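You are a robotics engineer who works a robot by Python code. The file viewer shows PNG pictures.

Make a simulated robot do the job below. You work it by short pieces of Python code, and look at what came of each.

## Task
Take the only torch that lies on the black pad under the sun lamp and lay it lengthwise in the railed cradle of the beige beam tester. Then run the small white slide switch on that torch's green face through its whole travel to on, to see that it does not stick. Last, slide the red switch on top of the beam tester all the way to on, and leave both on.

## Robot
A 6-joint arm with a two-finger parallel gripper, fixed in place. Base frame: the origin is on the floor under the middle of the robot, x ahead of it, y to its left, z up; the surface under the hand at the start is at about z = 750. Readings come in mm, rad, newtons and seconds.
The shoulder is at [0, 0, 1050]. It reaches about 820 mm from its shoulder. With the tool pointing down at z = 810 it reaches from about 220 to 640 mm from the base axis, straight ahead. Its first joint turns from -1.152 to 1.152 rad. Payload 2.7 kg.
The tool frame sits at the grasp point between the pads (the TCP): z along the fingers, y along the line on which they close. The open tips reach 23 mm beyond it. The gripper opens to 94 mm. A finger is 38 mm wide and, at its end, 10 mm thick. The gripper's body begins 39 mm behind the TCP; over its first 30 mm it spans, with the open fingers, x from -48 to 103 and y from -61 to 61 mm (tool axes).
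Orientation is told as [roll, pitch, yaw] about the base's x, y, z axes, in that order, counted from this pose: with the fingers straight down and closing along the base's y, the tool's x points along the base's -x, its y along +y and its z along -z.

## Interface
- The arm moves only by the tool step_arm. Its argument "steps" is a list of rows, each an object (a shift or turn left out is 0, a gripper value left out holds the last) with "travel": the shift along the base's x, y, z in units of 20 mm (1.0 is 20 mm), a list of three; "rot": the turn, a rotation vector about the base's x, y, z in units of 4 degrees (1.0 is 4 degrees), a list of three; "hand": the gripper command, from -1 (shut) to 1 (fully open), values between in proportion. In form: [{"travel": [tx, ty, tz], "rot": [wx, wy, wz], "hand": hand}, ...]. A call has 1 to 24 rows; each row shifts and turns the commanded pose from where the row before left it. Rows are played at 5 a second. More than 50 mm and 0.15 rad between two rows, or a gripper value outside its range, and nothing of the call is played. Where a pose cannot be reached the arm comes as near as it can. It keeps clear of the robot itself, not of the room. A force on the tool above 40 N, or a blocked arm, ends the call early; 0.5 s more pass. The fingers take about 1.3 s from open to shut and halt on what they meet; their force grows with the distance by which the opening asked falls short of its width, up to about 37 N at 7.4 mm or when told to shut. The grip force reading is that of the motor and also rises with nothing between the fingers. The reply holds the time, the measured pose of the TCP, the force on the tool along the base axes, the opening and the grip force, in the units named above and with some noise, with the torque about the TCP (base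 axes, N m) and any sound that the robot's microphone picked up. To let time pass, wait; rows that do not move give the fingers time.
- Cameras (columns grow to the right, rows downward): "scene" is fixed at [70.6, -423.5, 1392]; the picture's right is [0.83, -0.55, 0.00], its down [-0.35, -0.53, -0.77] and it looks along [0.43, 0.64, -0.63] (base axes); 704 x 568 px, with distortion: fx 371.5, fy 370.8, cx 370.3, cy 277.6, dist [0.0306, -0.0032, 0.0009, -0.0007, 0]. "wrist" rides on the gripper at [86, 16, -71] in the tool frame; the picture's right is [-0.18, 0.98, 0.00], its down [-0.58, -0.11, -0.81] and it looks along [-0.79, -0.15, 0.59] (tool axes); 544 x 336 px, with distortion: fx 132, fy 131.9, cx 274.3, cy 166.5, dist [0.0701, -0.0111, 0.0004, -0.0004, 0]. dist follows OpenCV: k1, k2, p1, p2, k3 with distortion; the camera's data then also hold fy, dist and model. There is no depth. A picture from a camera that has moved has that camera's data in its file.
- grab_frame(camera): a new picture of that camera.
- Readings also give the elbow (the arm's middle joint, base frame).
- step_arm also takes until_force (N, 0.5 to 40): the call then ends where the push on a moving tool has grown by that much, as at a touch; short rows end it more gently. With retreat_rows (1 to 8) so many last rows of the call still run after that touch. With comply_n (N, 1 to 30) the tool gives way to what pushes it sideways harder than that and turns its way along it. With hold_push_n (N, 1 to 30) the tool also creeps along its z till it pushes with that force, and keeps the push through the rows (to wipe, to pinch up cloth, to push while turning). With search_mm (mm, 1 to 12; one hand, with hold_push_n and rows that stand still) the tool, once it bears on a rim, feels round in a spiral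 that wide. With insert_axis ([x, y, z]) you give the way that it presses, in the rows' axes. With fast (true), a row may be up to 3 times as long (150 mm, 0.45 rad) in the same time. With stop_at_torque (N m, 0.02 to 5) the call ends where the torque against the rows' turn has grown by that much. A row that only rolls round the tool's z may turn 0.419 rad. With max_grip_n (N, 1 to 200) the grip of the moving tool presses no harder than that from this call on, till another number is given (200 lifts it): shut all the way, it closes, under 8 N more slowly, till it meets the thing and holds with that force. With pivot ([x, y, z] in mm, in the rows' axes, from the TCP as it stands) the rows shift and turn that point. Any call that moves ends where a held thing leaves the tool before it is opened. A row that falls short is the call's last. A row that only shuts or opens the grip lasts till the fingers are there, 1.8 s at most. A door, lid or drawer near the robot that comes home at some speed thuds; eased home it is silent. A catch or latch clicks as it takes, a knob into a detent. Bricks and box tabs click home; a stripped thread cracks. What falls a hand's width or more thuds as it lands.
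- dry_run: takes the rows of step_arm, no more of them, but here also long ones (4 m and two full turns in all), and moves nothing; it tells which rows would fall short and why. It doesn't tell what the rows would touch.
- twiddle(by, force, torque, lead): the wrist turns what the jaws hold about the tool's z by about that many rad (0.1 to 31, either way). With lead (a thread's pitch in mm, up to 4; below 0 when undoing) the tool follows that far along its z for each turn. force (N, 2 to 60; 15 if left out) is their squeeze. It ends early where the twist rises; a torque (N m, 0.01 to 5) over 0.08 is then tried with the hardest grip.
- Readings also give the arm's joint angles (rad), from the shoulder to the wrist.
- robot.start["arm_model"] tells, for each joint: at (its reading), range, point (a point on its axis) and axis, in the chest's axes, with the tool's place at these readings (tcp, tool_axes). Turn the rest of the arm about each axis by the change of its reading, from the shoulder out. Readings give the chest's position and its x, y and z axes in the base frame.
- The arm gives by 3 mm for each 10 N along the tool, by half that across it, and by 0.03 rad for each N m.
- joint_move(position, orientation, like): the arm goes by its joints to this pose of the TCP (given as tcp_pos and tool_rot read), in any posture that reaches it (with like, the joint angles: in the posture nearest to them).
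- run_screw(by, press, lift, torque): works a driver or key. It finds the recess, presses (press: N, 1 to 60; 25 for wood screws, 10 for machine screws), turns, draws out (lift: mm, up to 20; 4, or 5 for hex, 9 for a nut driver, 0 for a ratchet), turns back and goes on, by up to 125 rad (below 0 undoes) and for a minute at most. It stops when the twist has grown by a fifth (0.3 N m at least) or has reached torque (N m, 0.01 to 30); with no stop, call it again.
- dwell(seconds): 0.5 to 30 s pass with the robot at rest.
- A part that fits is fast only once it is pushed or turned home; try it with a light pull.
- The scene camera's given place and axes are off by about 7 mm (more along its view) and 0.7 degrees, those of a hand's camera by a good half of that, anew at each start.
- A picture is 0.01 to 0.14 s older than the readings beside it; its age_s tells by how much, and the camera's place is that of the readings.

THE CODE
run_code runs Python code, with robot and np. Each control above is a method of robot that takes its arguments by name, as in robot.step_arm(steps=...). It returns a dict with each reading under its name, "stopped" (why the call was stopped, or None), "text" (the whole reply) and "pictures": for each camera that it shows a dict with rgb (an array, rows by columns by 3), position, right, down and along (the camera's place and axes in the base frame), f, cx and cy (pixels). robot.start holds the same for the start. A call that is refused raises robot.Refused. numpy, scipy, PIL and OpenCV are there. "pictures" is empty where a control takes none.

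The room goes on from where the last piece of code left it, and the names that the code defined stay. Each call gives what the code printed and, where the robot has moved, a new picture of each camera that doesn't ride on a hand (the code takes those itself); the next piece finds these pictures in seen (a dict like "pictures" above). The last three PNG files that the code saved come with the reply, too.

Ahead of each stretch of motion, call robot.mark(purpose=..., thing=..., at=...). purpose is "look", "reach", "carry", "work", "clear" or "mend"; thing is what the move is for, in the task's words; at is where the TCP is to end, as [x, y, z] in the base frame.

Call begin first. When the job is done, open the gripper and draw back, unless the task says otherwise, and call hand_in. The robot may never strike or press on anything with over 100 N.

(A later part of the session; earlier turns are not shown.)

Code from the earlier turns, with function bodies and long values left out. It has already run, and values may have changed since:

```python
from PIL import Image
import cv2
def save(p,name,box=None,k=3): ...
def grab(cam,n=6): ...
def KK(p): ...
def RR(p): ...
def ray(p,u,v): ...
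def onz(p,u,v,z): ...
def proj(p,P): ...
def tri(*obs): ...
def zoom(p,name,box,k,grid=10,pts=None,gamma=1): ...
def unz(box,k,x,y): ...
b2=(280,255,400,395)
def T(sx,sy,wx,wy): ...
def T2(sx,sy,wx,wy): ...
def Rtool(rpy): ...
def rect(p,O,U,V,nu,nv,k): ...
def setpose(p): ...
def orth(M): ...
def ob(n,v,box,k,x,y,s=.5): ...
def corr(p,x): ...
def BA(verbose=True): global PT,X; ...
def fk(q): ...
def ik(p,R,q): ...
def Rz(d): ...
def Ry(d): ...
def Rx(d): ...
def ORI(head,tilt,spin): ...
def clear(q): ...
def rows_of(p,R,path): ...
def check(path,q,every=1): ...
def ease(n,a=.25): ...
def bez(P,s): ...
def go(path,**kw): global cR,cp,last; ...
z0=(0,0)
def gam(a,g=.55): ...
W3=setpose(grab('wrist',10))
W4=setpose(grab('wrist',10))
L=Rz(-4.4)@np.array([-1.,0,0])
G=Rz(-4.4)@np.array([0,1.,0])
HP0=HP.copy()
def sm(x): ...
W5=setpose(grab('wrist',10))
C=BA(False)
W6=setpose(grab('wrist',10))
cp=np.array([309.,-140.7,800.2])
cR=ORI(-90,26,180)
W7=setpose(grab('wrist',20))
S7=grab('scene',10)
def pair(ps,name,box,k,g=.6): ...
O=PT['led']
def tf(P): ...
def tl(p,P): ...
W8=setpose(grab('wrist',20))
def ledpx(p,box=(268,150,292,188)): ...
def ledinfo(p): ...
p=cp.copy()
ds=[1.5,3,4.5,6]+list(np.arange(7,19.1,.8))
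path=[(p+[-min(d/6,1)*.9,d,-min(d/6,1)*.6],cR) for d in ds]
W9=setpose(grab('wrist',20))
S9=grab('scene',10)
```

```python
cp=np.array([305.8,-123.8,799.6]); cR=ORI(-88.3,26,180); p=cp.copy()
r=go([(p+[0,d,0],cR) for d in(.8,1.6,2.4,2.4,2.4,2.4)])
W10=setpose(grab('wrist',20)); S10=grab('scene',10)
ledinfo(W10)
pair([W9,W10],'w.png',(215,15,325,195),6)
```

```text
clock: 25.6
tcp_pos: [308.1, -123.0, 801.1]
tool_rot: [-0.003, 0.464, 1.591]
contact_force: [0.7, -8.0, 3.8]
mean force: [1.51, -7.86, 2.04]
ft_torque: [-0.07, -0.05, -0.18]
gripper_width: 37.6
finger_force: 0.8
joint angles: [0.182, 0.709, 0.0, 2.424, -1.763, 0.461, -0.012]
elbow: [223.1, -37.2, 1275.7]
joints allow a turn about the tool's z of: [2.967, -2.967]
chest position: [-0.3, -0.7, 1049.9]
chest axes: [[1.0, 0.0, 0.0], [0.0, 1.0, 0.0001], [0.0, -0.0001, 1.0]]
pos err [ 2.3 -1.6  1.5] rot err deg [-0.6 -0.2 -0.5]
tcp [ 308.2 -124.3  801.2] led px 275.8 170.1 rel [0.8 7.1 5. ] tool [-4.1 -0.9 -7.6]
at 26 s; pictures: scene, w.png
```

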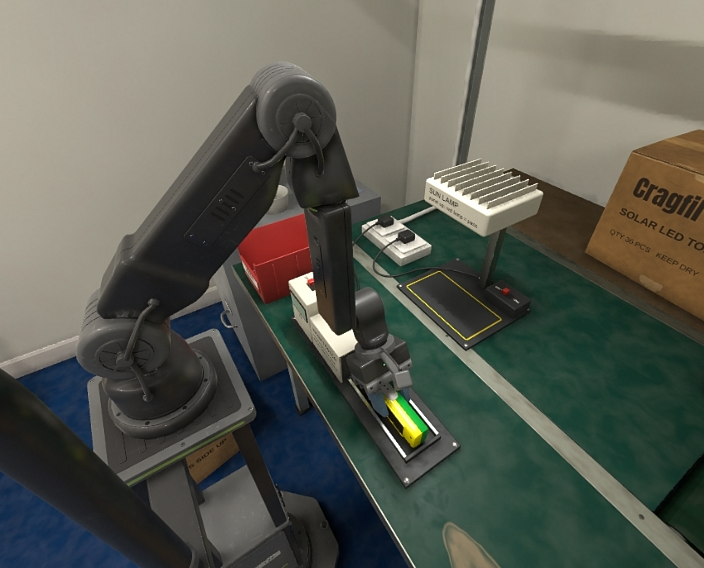

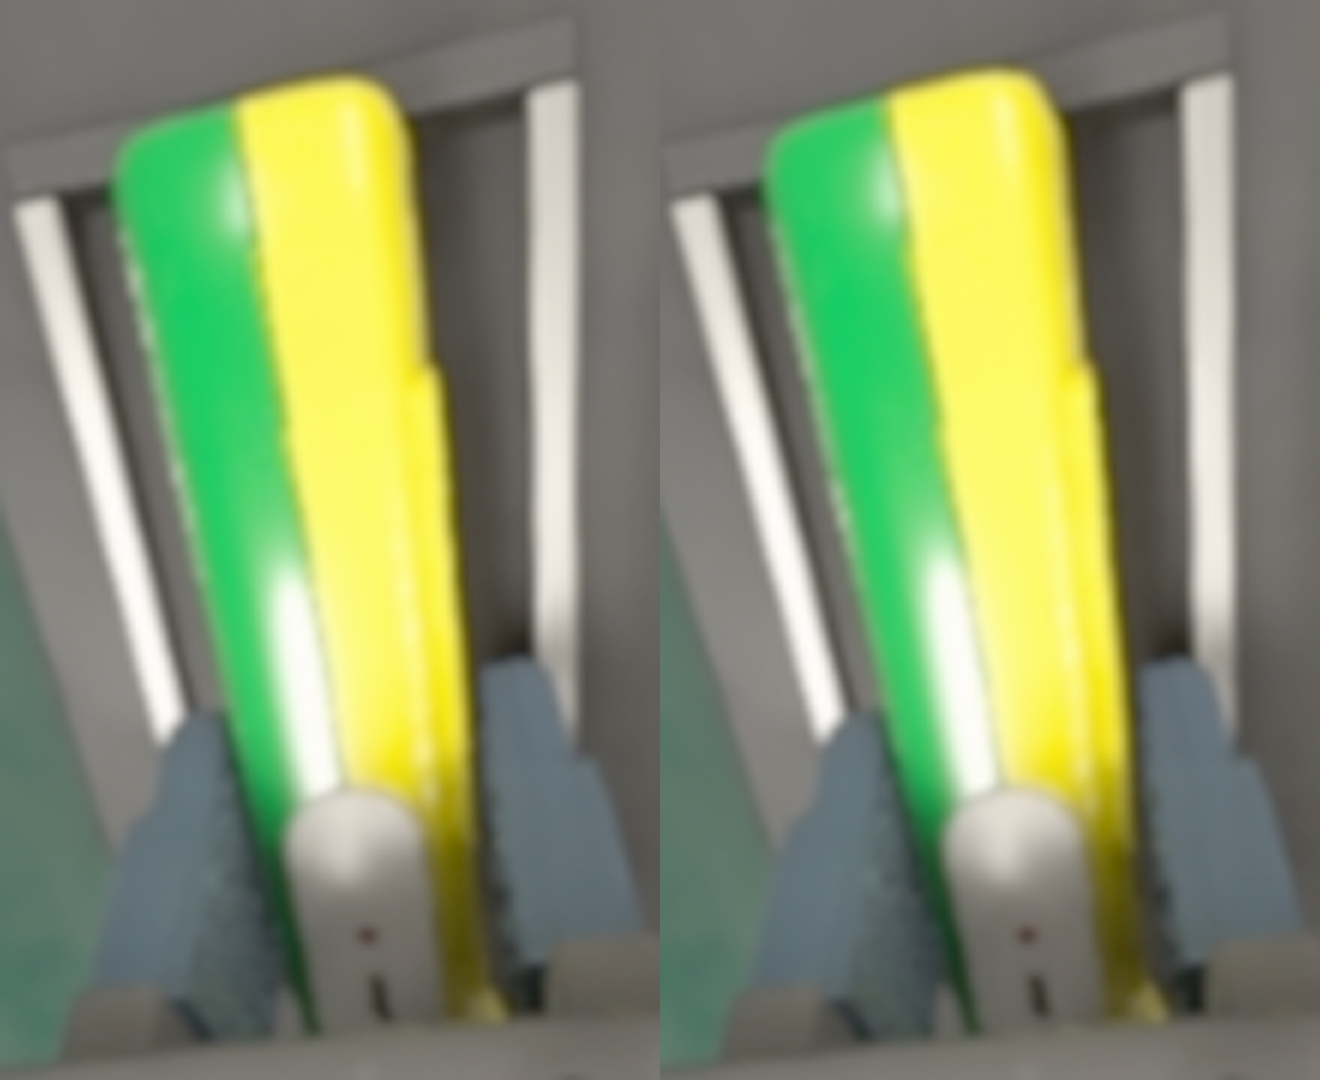

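```python
Sc=C['S0']
for nm,(x,y) in dict(boxFL=(217,404),boxFR=(567,252),boxBL=(68,210),boxBR=(405,78)).items(): print(nm,[onz(Sc,*unz(b2,8,x,y),z) for z in (868,872,876)])
print('hood back',onz(Sc,*unz(b2,8,240,499),837.8),onz(Sc,*unz(b2,8,571,352),837.8))
print('slot',[onz(Sc,*unz(b2,8,x,y),872) for x,y in[(263,288),(320,264),(211,229)]])
print('knob top',[onz(Sc,*unz(b2,8,248,200),z) for z in(878,882,886)])
print('bin',tri((C['W1'],*unz(z0,2.5,228,626)),(C['W2'],*unz(z0,2.5,220,666)),(Sc,317.5,209.5)),tri((C['W0'],*unz(z0,2.5,975,97)),(Sc,345,234)))
print([onz(Sc,u,v,855) for u,v in[(345,234),(253,268)]])
zoom(Sc,'s1.png',(295,268,330,302),26,grid=5)
```

```text
boxFL [array([261.3,  96.8, 868. ]), array([259.8,  92.9, 872. ]), array([258.4,  89. , 876. ])]
boxFR [array([363.6,  97.3, 868. ]), array([361.4,  93.4, 872. ]), array([359.1,  89.5, 876. ])]
boxBL [array([261.1, 186.1, 868. ]), array([259.7, 181.5, 872. ]), array([258.2, 176.9, 876. ])]
boxBR [array([364.1, 186.4, 868. ]), array([361.9, 181.8, 872. ]), array([359.6, 177.2, 876. ])]
hood back [261.7  92.  837.8] [360.2  91.7 837.8]
slot [array([288.7, 125. , 872. ]), array([305.3, 125.1, 872. ]), array([287.8, 153.5, 872. ])]
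knob top [array([298.7, 152. , 878. ]), array([296.9, 147.6, 882. ]), array([295.1, 143.2, 886. ])]
bin (array([450.1, 412. , 873.7]), [0.8, 0.7, 0.1]) (array([453.4, 271.3, 870.2]), [0.3, 0.3])
[array([464.7, 291.2, 855. ]), array([218. , 286.9, 855. ])]
at 26 s; pictures: s1.png
```

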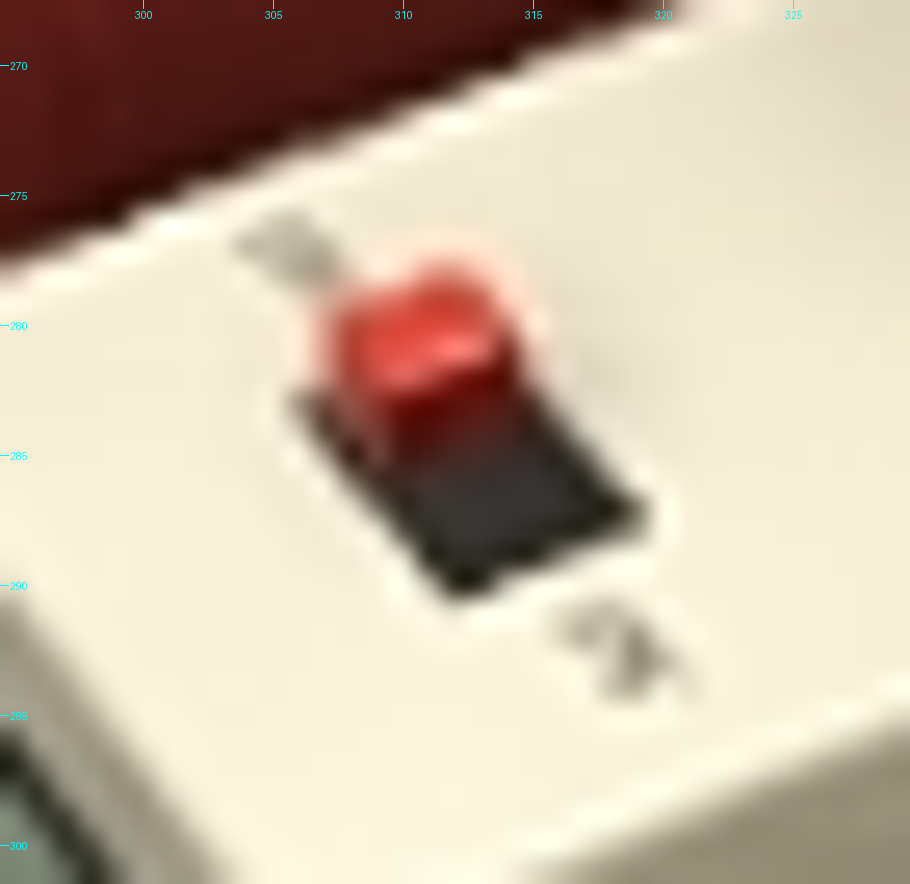

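```python
HP=HP0.copy()
h1=50/47.1-1
pE=[315,-78,890]
pathE=[([307,-124.5,800],ORI(-89,26,180),h1),([308.5,-127,801],ORI(-89.5,26,180),h1),([308.5,-128,805],ORI(-90,26,180),h1),([308.5,-128,813],ORI(-90,25.5,180),h1),
       ([309,-126,830],ORI(-90,24.5,180),h1),([310.5,-117,853],ORI(-90,22.5,180),h1),([313,-98,875],ORI(-90,20,180),h1),(pE,ORI(-90,18,180),h1)]
qE=check(pathE,np.array(last['joint angles']))
pF=[297,179,916]
pathF=[(bez([pE,[312,-20,945],[297,180,945],pF],s),ORI(-90,18*(1-sm(s*1.6)),180),max(-1,h1-2.5*s)) for s in ease(11,.3)]
qF=check(pathF,qE)
print(robot.dry_run(steps=rows_of(cp,cR,pathE+pathF))['text'])
robot.mark(purpose='clear',thing='torch in the cradle',at=pE)
r=go(pathE)
W11=setpose(grab('wrist',20)); S11=grab('scene',10)
zoom(corr(W11,X),'w.png',(200,10,350,200),6,gamma=.7)
zoom(corr(S11,X),'s1.png',(300,300,480,495),6,gamma=.7)
```

```text
0 [ 307.  -124.5  800. ] [0.19, 0.71, -0.0, 2.42, -1.76, 0.45, -0.02] {'lamp': 216, 'post': 343, 'hood': 22, 'box': 135, 'lsw': 305}
1 [ 308.5 -127.   801. ] [0.19, 0.71, -0.0, 2.41, -1.73, 0.45, -0.04] {'lamp': 214, 'post': 342, 'hood': 25, 'box': 136, 'lsw': 303}
2 [ 308.5 -128.   805. ] [0.19, 0.7, -0.0, 2.41, -1.7, 0.45, -0.07] {'lamp': 213, 'post': 342, 'hood': 29, 'box': 138, 'lsw': 303}
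3 [ 308.5 -128.   813. ] [0.18, 0.67, 0.0, 2.42, -1.65, 0.44, -0.12] {'lamp': 212, 'post': 342, 'hood': 36, 'box': 140, 'lsw': 304}
4 [ 309 -126  830] [0.17, 0.61, -0.0, 2.44, -1.51, 0.42, -0.24] {'lamp': 205, 'post': 341, 'hood': 37, 'box': 139, 'lsw': 305}
5 [ 310.5 -117.   853. ] [0.12, 0.52, 0.0, 2.44, -1.26, 0.41, -0.46] {'lamp': 194, 'post': 338, 'hood': 45, 'box': 138, 'lsw': 305}
6 [313 -98 875] [0.04, 0.44, -0.0, 2.43, -0.96, 0.43, -0.7] {'lamp': 183, 'post': 333, 'hood': 59, 'box': 132, 'lsw': 304}
7 [315 -78 890] [-0.03, 0.39, -0.0, 2.41, -0.76, 0.47, -0.84] {'lamp': 177, 'post': 329, 'hood': 45, 'box': 119, 'lsw': 305}
0 [314.8 -74.4 893.2] [-0.05, 0.38, 0.0, 2.41, -0.73, 0.48, -0.85] {'lamp': 176, 'post': 328, 'hood': 44, 'box': 117, 'lsw': 306}
1 [314.1 -61.9 901.9] [-0.09, 0.35, 0.0, 2.4, -0.65, 0.51, -0.89] {'lamp': 176, 'post': 328, 'hood': 42, 'box': 111, 'lsw': 308}
2 [312.4 -35.9 914.1] [-0.16, 0.31, 0.0, 2.38, -0.5, 0.55, -0.97] {'lamp': 177, 'post': 329, 'hood': 49, 'box': 101, 'lsw': 313}
3 [309.7   5.3 925.8] [-0.26, 0.27, -0.0, 2.35, -0.29, 0.59, -1.07] {'lamp': 180, 'post': 332, 'hood': 62, 'box': 77, 'lsw': 320}
4 [306.5  50.2 932.7] [-0.36, 0.25, -0.0, 2.32, -0.11, 0.61, -1.12] {'lamp': 183, 'post': 335, 'hood': 70, 'box': 43, 'lsw': 327}
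5 [303.3  94.3 935.2] [-0.46, 0.25, -0.0, 2.28, -0.01, 0.61, -1.1] {'lamp': 186, 'post': 340, 'hood': 74, 'box': 40, 'lsw': 337}
6 [300.4 133.3 933.7] [-0.57, 0.28, 0.0, 2.24, -0.0, 0.62, -1.0] {'lamp': 189, 'post': 349, 'hood': 75, 'box': 38, 'lsw': 350}
7 [298.3 162.6 928.5] [-0.64, 0.32, 0.0, 2.2, -0.0, 0.62, -0.93] {'lamp': 194, 'post': 358, 'hood': 84, 'box': 33, 'lsw': 361}
8 [297.3 175.7 922.3] [-0.68, 0.35, 0.0, 2.18, -0.0, 0.61, -0.9] {'lamp': 197, 'post': 363, 'hood': 88, 'box': 27, 'lsw': 366}
9 [297.  178.8 917.7] [-0.68, 0.36, -0.0, 2.18, -0.0, 0.6, -0.89] {'lamp': 198, 'post': 364, 'hood': 87, 'box': 22, 'lsw': 366}
10 [297. 179. 916.] [-0.68, 0.37, 0.0, 2.18, -0.0, 0.59, -0.89] {'lamp': 198, 'post': 364, 'hood': 86, 'box': 20, 'lsw': 366}
every row is in reach
clock: 27.8
tcp_pos: [319.4, -78.5, 892.3]
tool_rot: [0.0, 0.312, 1.572]
contact_force: [0.8, 0.0, -0.2]
ft_torque: [-0.01, 0.02, -0.02]
gripper_width: 49.8
finger_force: 0.0
joint angles: [-0.033, 0.393, 0.0, 2.386, -0.723, 0.482, -0.873]
elbow: [150.2, 1.8, 1337.5]
joints allow a turn about the tool's z of: [3.84, -2.094]
chest position: [-0.3, -0.6, 1049.9]
chest axes: [[1.0, 0.0, 0.0], [0.0, 1.0, 0.0], [0.0, 0.0, 1.0]]
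pos err [ 4.4 -0.5  2.3] rot err deg [0.1 0.  0.1]
at 28 s; pictures: scene, w.png, s1.png
```

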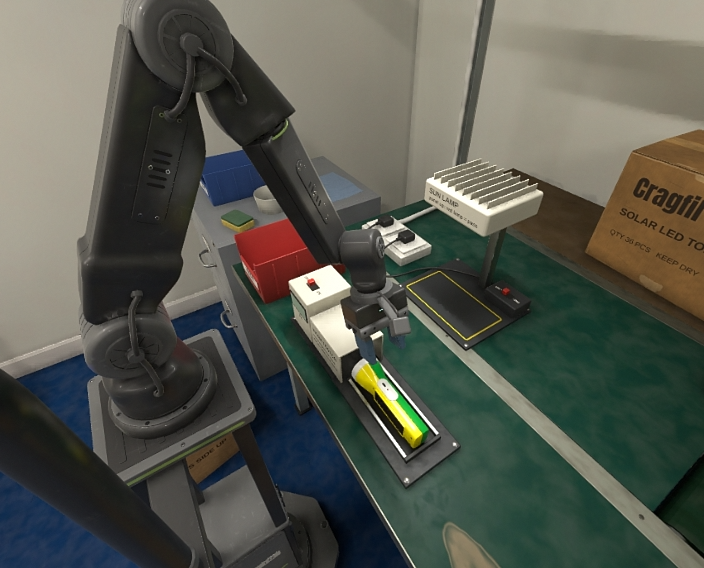

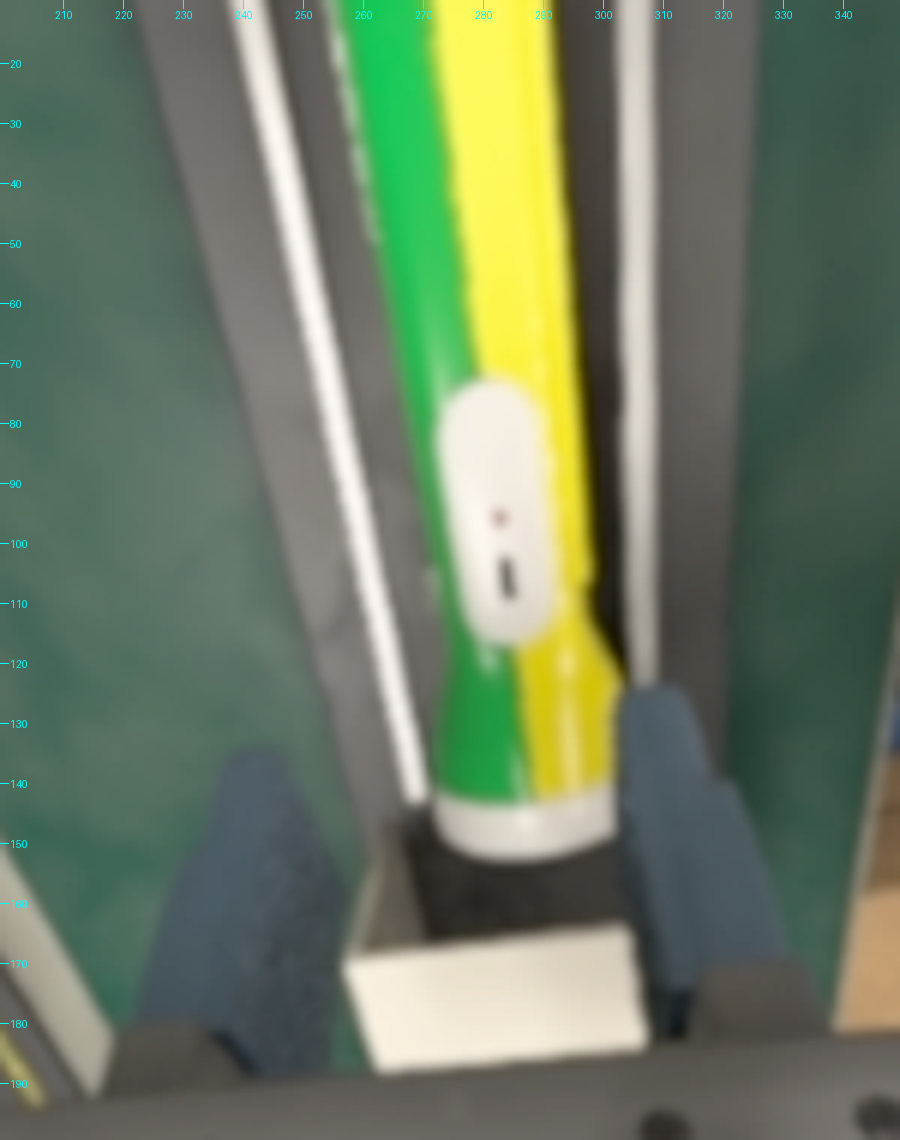

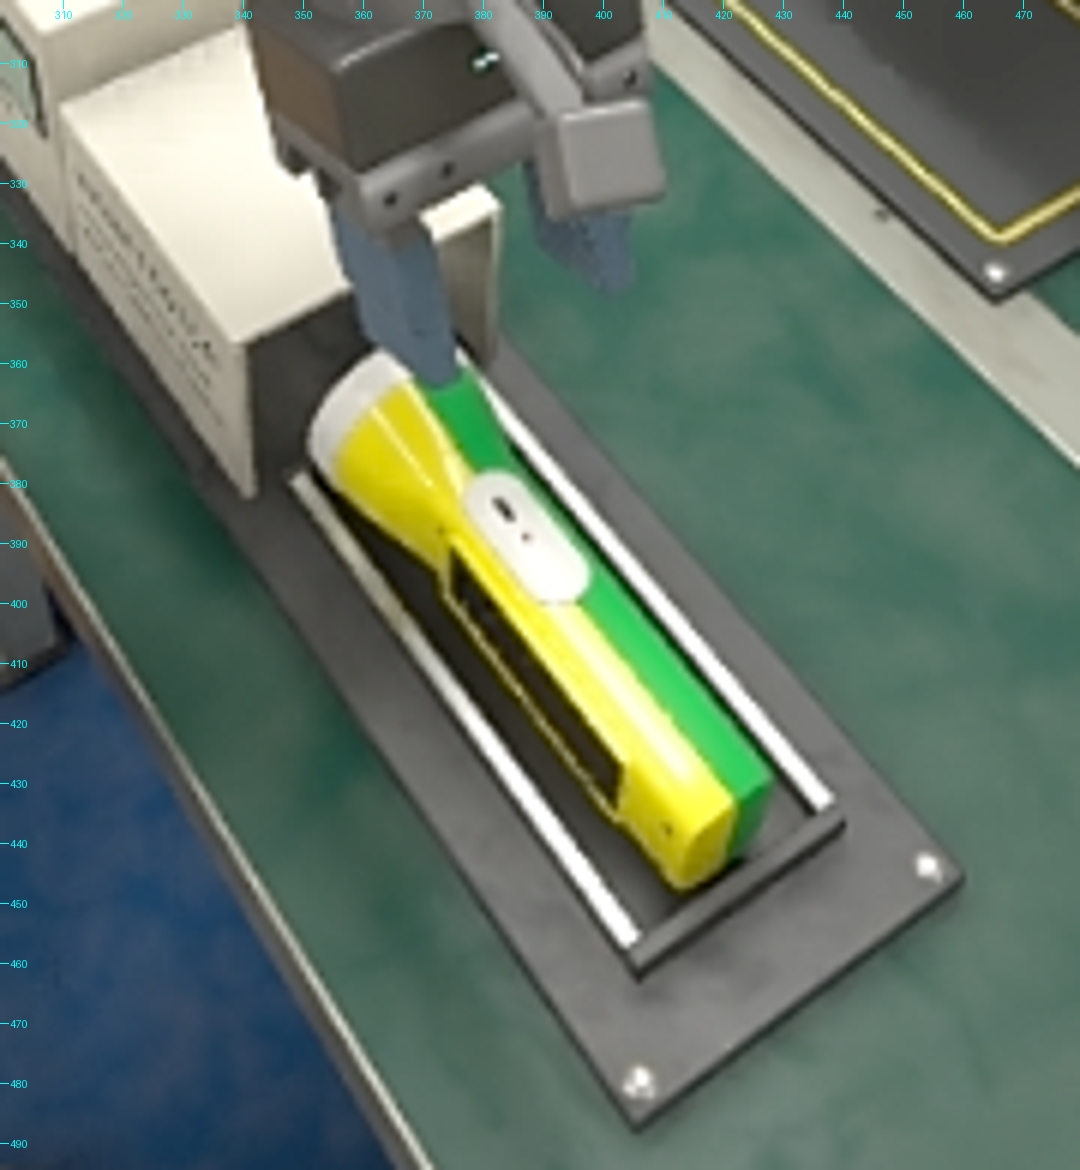

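```python
c=corr(W11,X); bb=(200,10)
led=onz(c,*unz(bb,6,500,518),804.5); sw=onz(c,*unz(bb,6,428,566),788.5)
print(W11['tcp'],led,sw,'switch rear ahead of LED',sw[1]-led[1],'(was 1.6)')
zoom(c,'w0.png',(255,80,300,130),16,gamma=.7,grid=5)
assert sw[1]-led[1]>7
cp=cp+[2,0,1]
robot.mark(purpose='reach',thing='red switch on top of the beam tester',at=[297,179,898])
r=go(pathF,max_grip_n=200)
W12=setpose(grab('wrist',20)); S12=grab('scene',10); print(W12['tcp'])
zoom(corr(W12,X),'w.png',(150,0,400,200),5,gamma=1)
zoom(corr(S12,X),'s1.png',(260,200,380,330),8,gamma=.8)
```

```text
[320.6 -78.1 893.1] [ 309.5 -116.   804.5] [ 328.  -106.7  788.5] switch rear ahead of LED 9.344436023518725 (was 1.6)
clock: 30.3
tcp_pos: [295.7, 179.5, 918.2]
tool_rot: [-0.001, -0.001, 1.572]
contact_force: [0.0, 0.2, -0.7]
ft_torque: [0.03, 0.02, 0.0]
gripper_width: 0.1
finger_force: 28.5
joint angles: [-0.684, 0.361, 0.0, 2.189, 0.002, 0.59, -0.89]
elbow: [109.3, 89.4, 1340.6]
joints allow a turn about the tool's z of: [3.84, -2.094]
chest position: [-0.3, -0.6, 1049.9]
chest axes: [[1.0, 0.0, 0.0], [0.0, 1.0, 0.0], [0.0, 0.0, 1.0]]
pos err [-1.3  0.5  2.2] rot err deg [ 0.1 -0.1  0.1]
[295.9 178.8 915.6]
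at 30 s; pictures: scene, w0.png, w.png, s1.png
```

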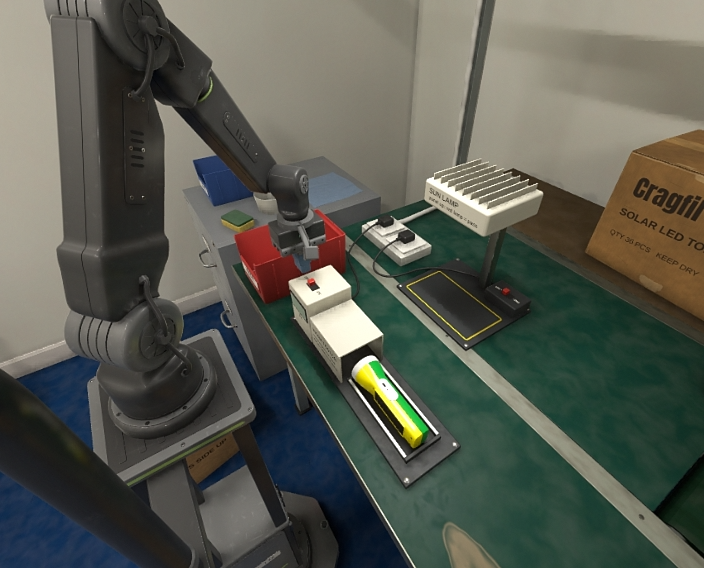

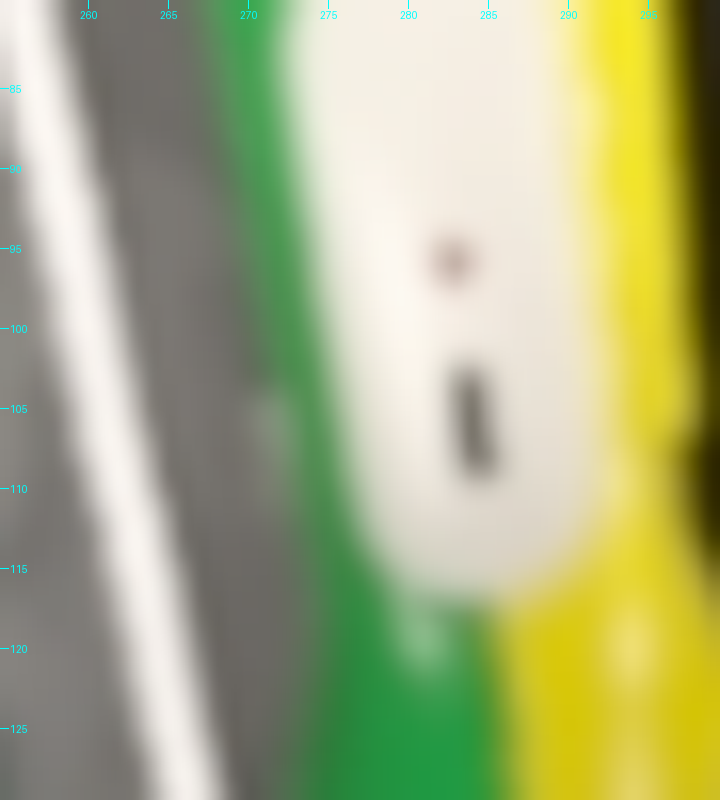

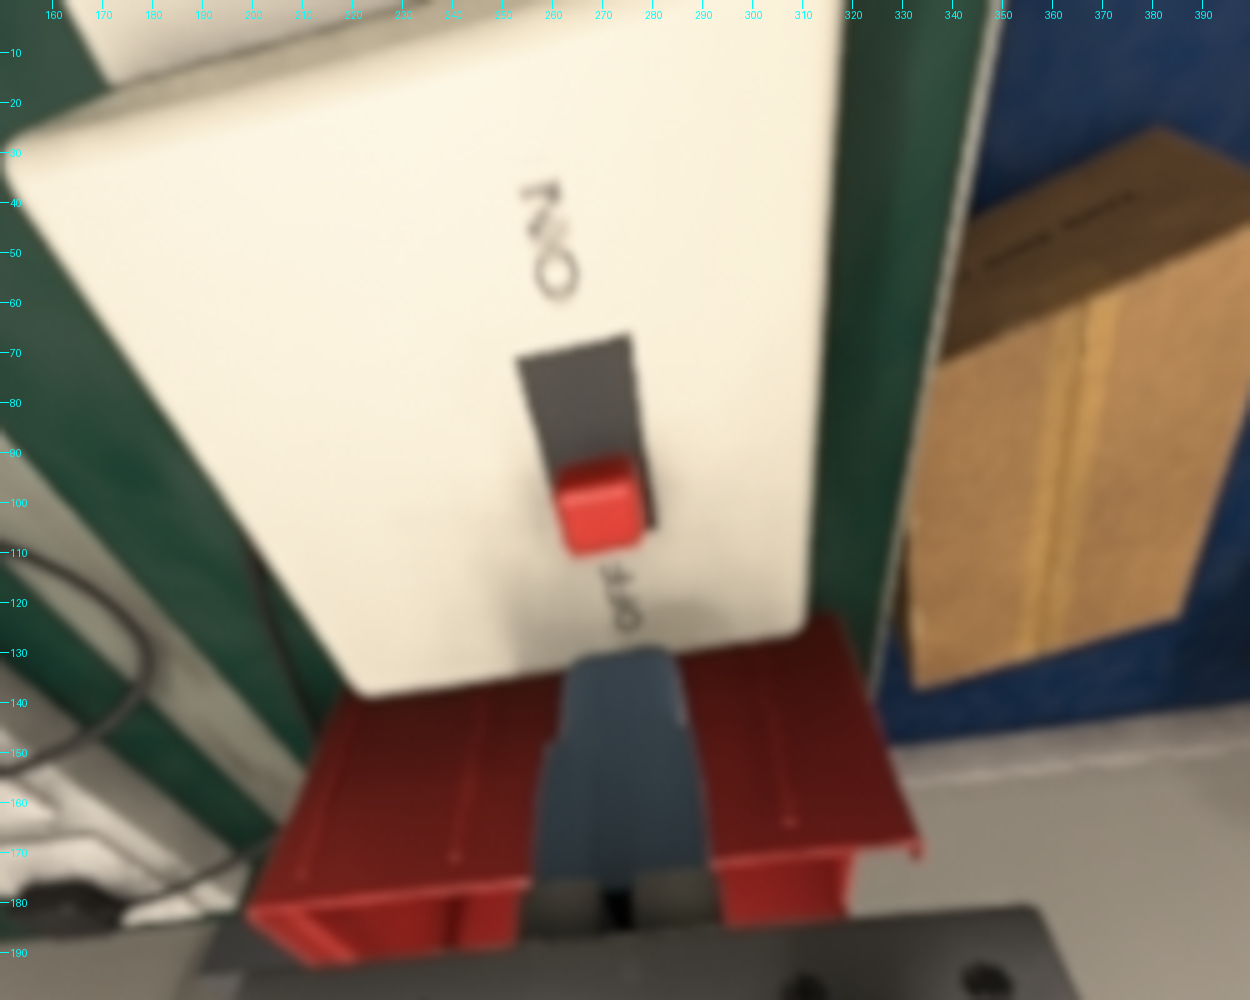

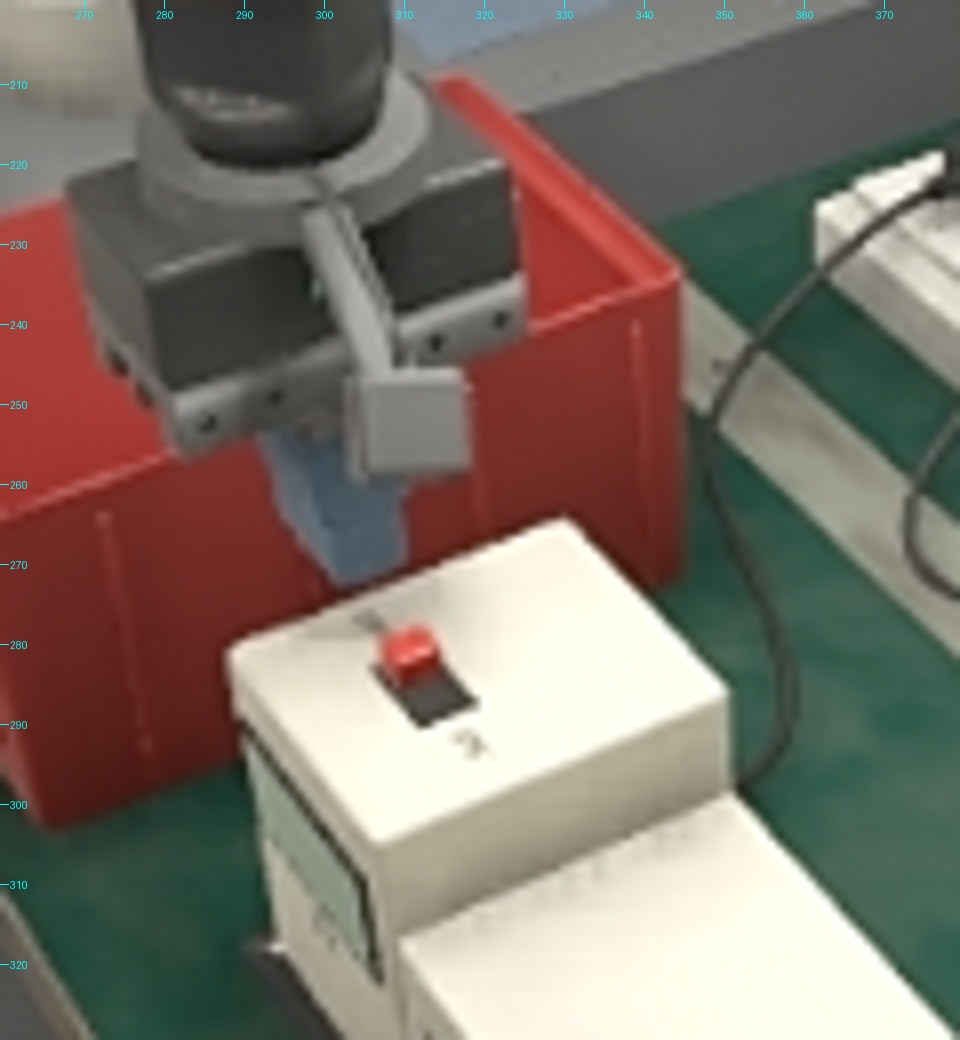

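```python
c=corr(W12,X); bb=(150,0); bs_=(295,268)
def TR(sx,sy,wx,wy): return tri((Sc,*unz(bs_,26,sx,sy)),(c,*unz(bb,5,wx,wy)))
print('slot FL',TR(458,606,632,331)); print('slot FR',TR(652,518,513,357)); print('slot BL',TR(283,398,660,529)); print('knob top',TR(420,325,603,514))
print('box BR',tri((Sc,*unz(b2,8,405,78)),(c,*unz(bb,5,360,700)))); print('box BL',tri((Sc,*unz(b2,8,68,210)),(c,*unz(bb,5,806,632))))
print('tip front',tri((Sc,*unz((260,200),8,373,580)),(c,*unz(bb,5,620,650))),tl(W12,[19,0,23]))
print('knob rear',onz(c,*unz(bb,5,607,550),881),'knob front foot',onz(c,*unz(bb,5,592,459),872.5))
```

```text
slot FL (array([285.9, 120.4, 876. ]), [0.3, 0.3])
slot FR (array([303.3, 120.2, 876.8]), [0.1, 0.1])
slot BL (array([285.4, 149.2, 877.1]), [0.1, 0.1])
knob top (array([293.5, 138.5, 888.7]), [0.0, 0.0])
box BR (array([361. , 180.2, 873.4]), [0.1, 0.1])
box BL (array([258.6, 178. , 875. ]), [0.0, 0.0])
tip front (array([294.6, 159.8, 895. ]), [0.2, 0.2]) [296.  159.8 892.6]
knob rear [295.1 149.  881. ] knob front foot [295.5 137.6 872.5]
at 30 s; pictures: none, as the robot has not moved
```

```python
p=cp.copy()
robot.mark(purpose='work',thing='red switch on top of the beam tester',at=[295,152,901])
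path=[(p+d,cR) for d in([-.2,-.3,-5],[-.4,-1,-9.5],[-.5,-2.5,-13],[-.5,-5,-15],[-.5,-8,-15.5])]+[(p+[-.5,-d,-15.5],cR) for d in [11,13.5,16,18.5,20.5,22.5,24,25,26,27,28,29,30,31,32,33]]
r=go(path,until_force=8)
W13=setpose(grab('wrist',20)); S13=grab('scene',10); print(W13['tcp'])
zoom(corr(W13,X),'w.png',(190,20,360,190),6,gamma=1)
zoom(corr(S13,X),'s1.png',(260,220,380,350),8,gamma=1)
```

```text
clock: 34.2
tcp_pos: [294.4, 154.2, 900.2]
tool_rot: [-0.004, -0.007, 1.572]
contact_force: [-0.1, 1.4, -0.2]
ft_torque: [0.0, 0.01, 0.01]
gripper_width: 0.1
finger_force: 29.2
joint angles: [-0.625, 0.379, 0.0, 2.241, 0.007, 0.513, -0.955]
elbow: [115.9, 85.8, 1337.1]
joints allow a turn about the tool's z of: [3.84, -2.094]
chest position: [-0.3, -0.6, 1049.9]
chest axes: [[1.0, 0.0, 0.0], [0.0, 1.0, 0.0], [0.0, 0.0, 1.0]]
heard: click
stopped in row 17: the force on the tool changed by as much as was asked; the commanded pose now lies on the row's line, as far along as the tool got
pos err [-2.1  8.2 -0.3] rot err deg [ 0.4 -0.2  0.1]
[297.4 154.6 899.7]
at 34 s; pictures: scene, w.png, s1.png
```

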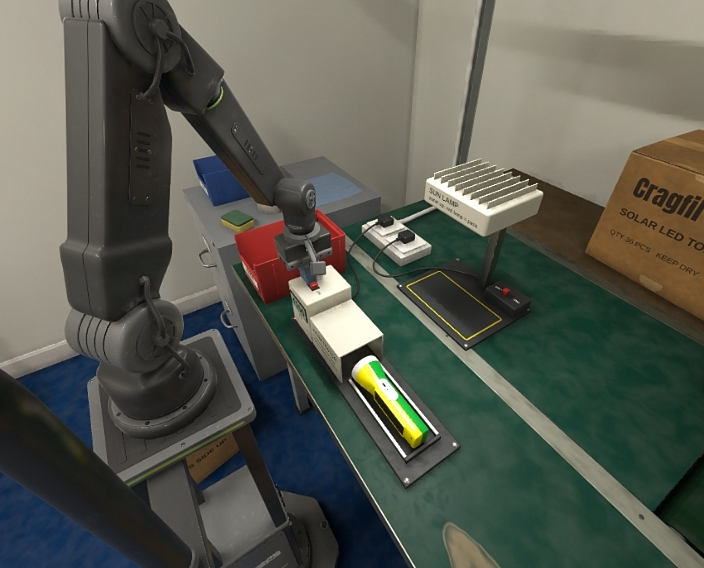

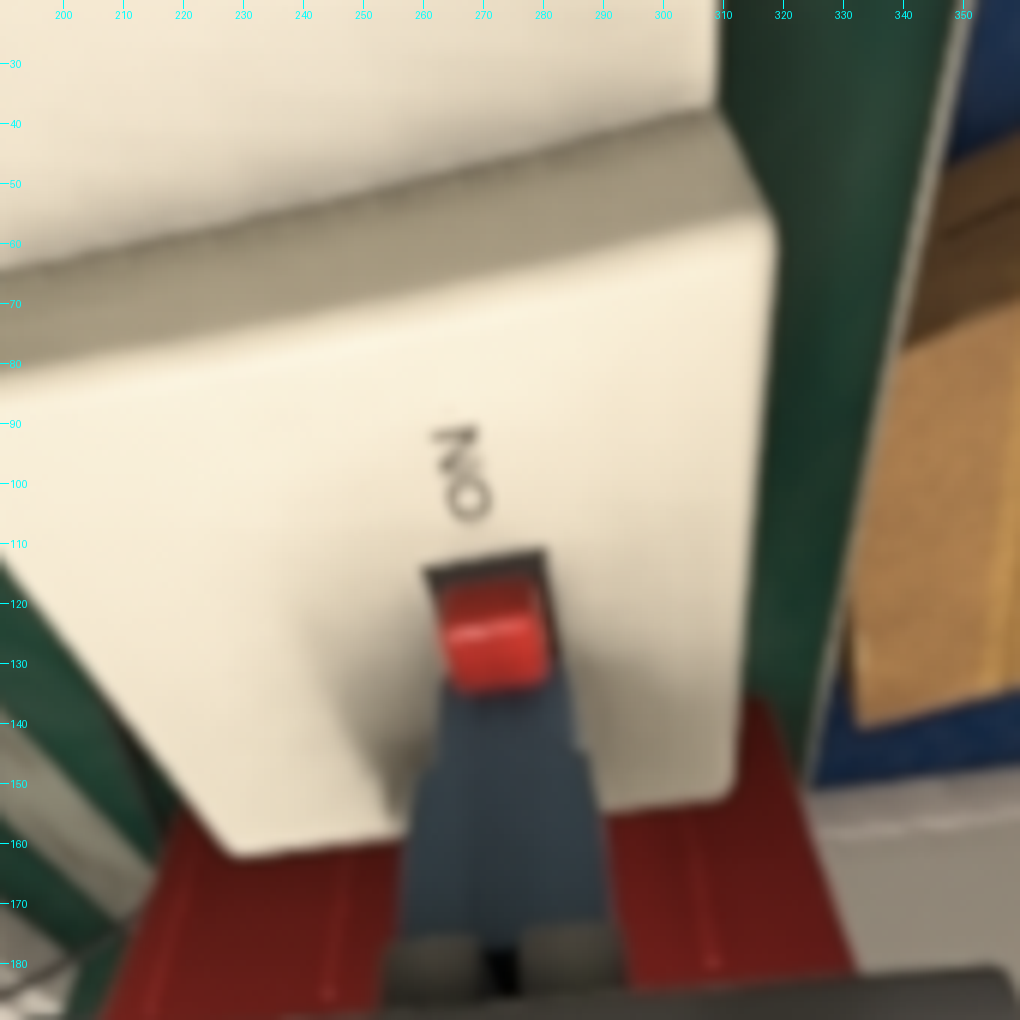

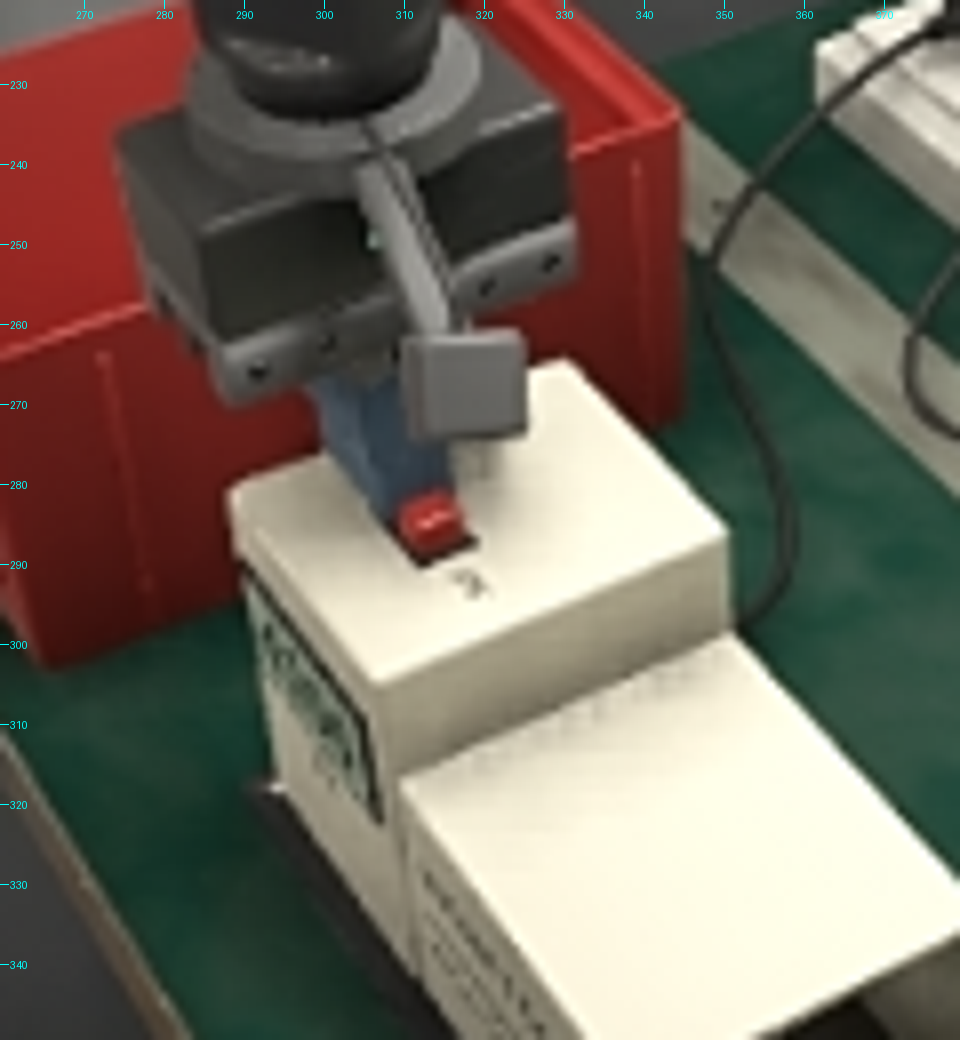

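```python
c12=corr(W12,X); c13=corr(W13,X)
a=lambda x,y,z:onz(c12,*unz((150,0),5,x,y),z)[1]; b=lambda x,y,z:onz(c13,*unz((190,20),6,x,y),z)[1]
print('OFF: slot front',a(573,344,876),'slot rear',a(660,529,876),'knob front foot',a(592,459,876),'top front/rear',a(594,484,884),a(607,550,884))
print('ON: slot front',b(484,557,876),'knob front foot',b(488,583,876),'top front/rear',b(490,628,884),b(500,692,884))
Image.fromarray(np.vstack([rect(corr(p,X),[259,190,880],[0,-1,0],[0,0,-1],110,90,6) for p in(S12,S13)])).save('s1.png')
pH=[340,150,1010]
pathH=[(cp+[0,3,1],ORI(-90,0,180),-1),(cp+[0,6,7],ORI(-90,0,180),-1)]+[(bez([cp+[0,6,7],cp+[3,10,60],pH],s),ORI(-90,0,180),min(1,-.6+2.5*s)) for s in ease(7)]
check(pathH,np.array(last['joint angles']));
```

```text
OFF: slot front 120.53933691751931 slot rear 149.74143340346146 knob front foot 136.05824881849165 top front/rear 136.12889247870143 147.22159346604178
ON: slot front 120.75338843858137 knob front foot 124.67842650391849 top front/rear 126.14250639432834 137.28646810459168
0 [294.4 157.2 901.2] [-0.64, 0.38, 0.0, 2.23, -0.0, 0.52, -0.93] {'lamp': 197, 'post': 360, 'hood': 60, 'box': 6, 'lsw': 356}
1 [294.4 160.2 907.2] [-0.64, 0.37, -0.0, 2.23, -0.0, 0.54, -0.93] {'lamp': 197, 'post': 361, 'hood': 66, 'box': 12, 'lsw': 358}
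2 [294.8 160.6 912.9] [-0.64, 0.35, 0.0, 2.22, -0.0, 0.56, -0.93] {'lamp': 197, 'post': 361, 'hood': 71, 'box': 17, 'lsw': 359}
3 [297.5 161.1 930. ] [-0.64, 0.31, -0.0, 2.21, 0.0, 0.62, -0.93] {'lamp': 194, 'post': 358, 'hood': 84, 'box': 34, 'lsw': 362}
4 [303.3 160.5 949.6] [-0.63, 0.28, 0.0, 2.18, 0.0, 0.69, -0.94] {'lamp': 188, 'post': 352, 'hood': 101, 'box': 54, 'lsw': 362}
5 [312.  158.5 969.1] [-0.61, 0.25, 0.0, 2.13, 0.0, 0.76, -0.96] {'lamp': 179, 'post': 344, 'hood': 117, 'box': 74, 'lsw': 361}
6 [323.4 155.3 988.3] [-0.58, 0.23, 0.0, 2.08, 0.0, 0.83, -0.99] {'lamp': 168, 'post': 332, 'hood': 134, 'box': 93, 'lsw': 359}
7 [ 335.5  151.5 1004.6] [-0.56, 0.22, 0.0, 2.03, 0.0, 0.89, -1.01] {'lamp': 155, 'post': 321, 'hood': 148, 'box': 109, 'lsw': 355}
8 [ 340.  150. 1010.] [-0.55, 0.22, 0.0, 2.01, 0.0, 0.91, -1.02] {'lamp': 150, 'post': 317, 'hood': 153, 'box': 115, 'lsw': 354}
at 34 s; pictures: s1.png
```

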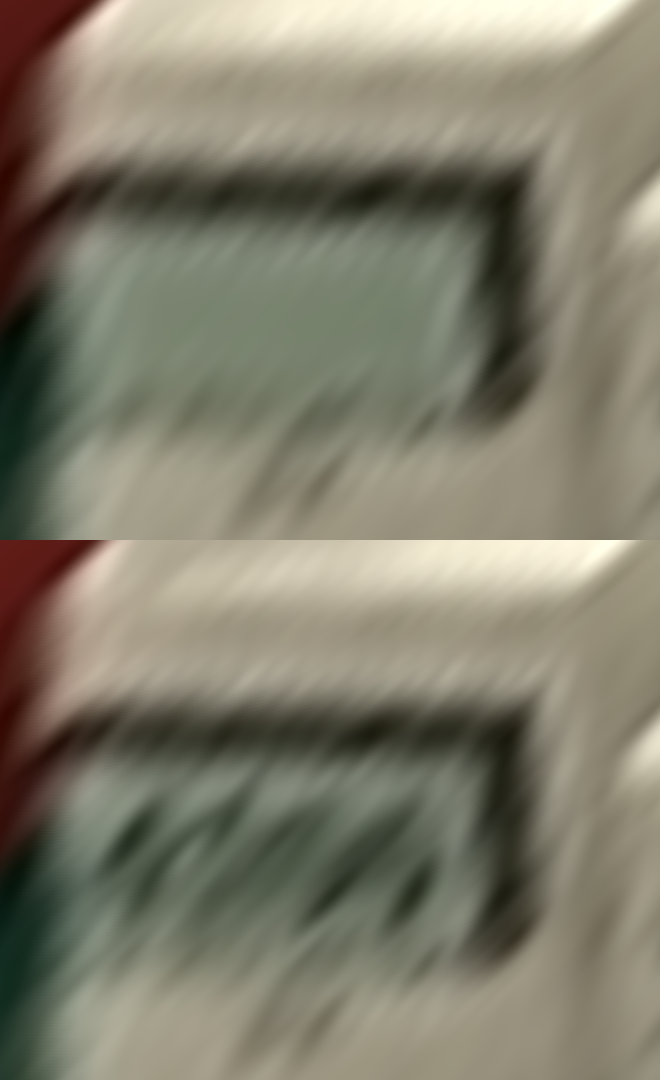

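```python
robot.mark(purpose='clear',thing='red switch on top of the beam tester',at=pH)
r=go(pathH)
W14=setpose(grab('wrist',15)); S14=grab('scene',15)
save(W14,'w.png',k=2.5)
zoom(S14,'s1.png',(270,240,480,495),4.5)
c=corr(W14,X)
Image.fromarray(np.hstack([rect(cc,[275,170,876],[1,0,0],[0,-1,0],40,70,9) for cc in(c12,c13,c)])).save('w2.png')
```

```text
clock: 36.3
tcp_pos: [340.2, 149.1, 1011.1]
tool_rot: [0.007, 0.011, 1.575]
contact_force: [0.2, -0.3, -0.4]
ft_torque: [-0.05, 0.0, 0.02]
gripper_width: 93.8
finger_force: 0.2
joint angles: [-0.548, 0.227, 0.0, 2.002, -0.005, 0.925, -1.023]
elbow: [84.8, 51.3, 1354.3]
joints allow a turn about the tool's z of: [4.014, -1.92]
chest position: [-0.3, -0.6, 1049.9]
chest axes: [[1.0, 0.0, 0.0], [0.0, 1.0, 0.0], [0.0, 0.0, 1.0]]
pos err [ 0.2 -0.9  1.1] rot err deg [-0.6  0.4  0.2]
at 36 s; pictures: scene, w.png, s1.png, w2.png
```

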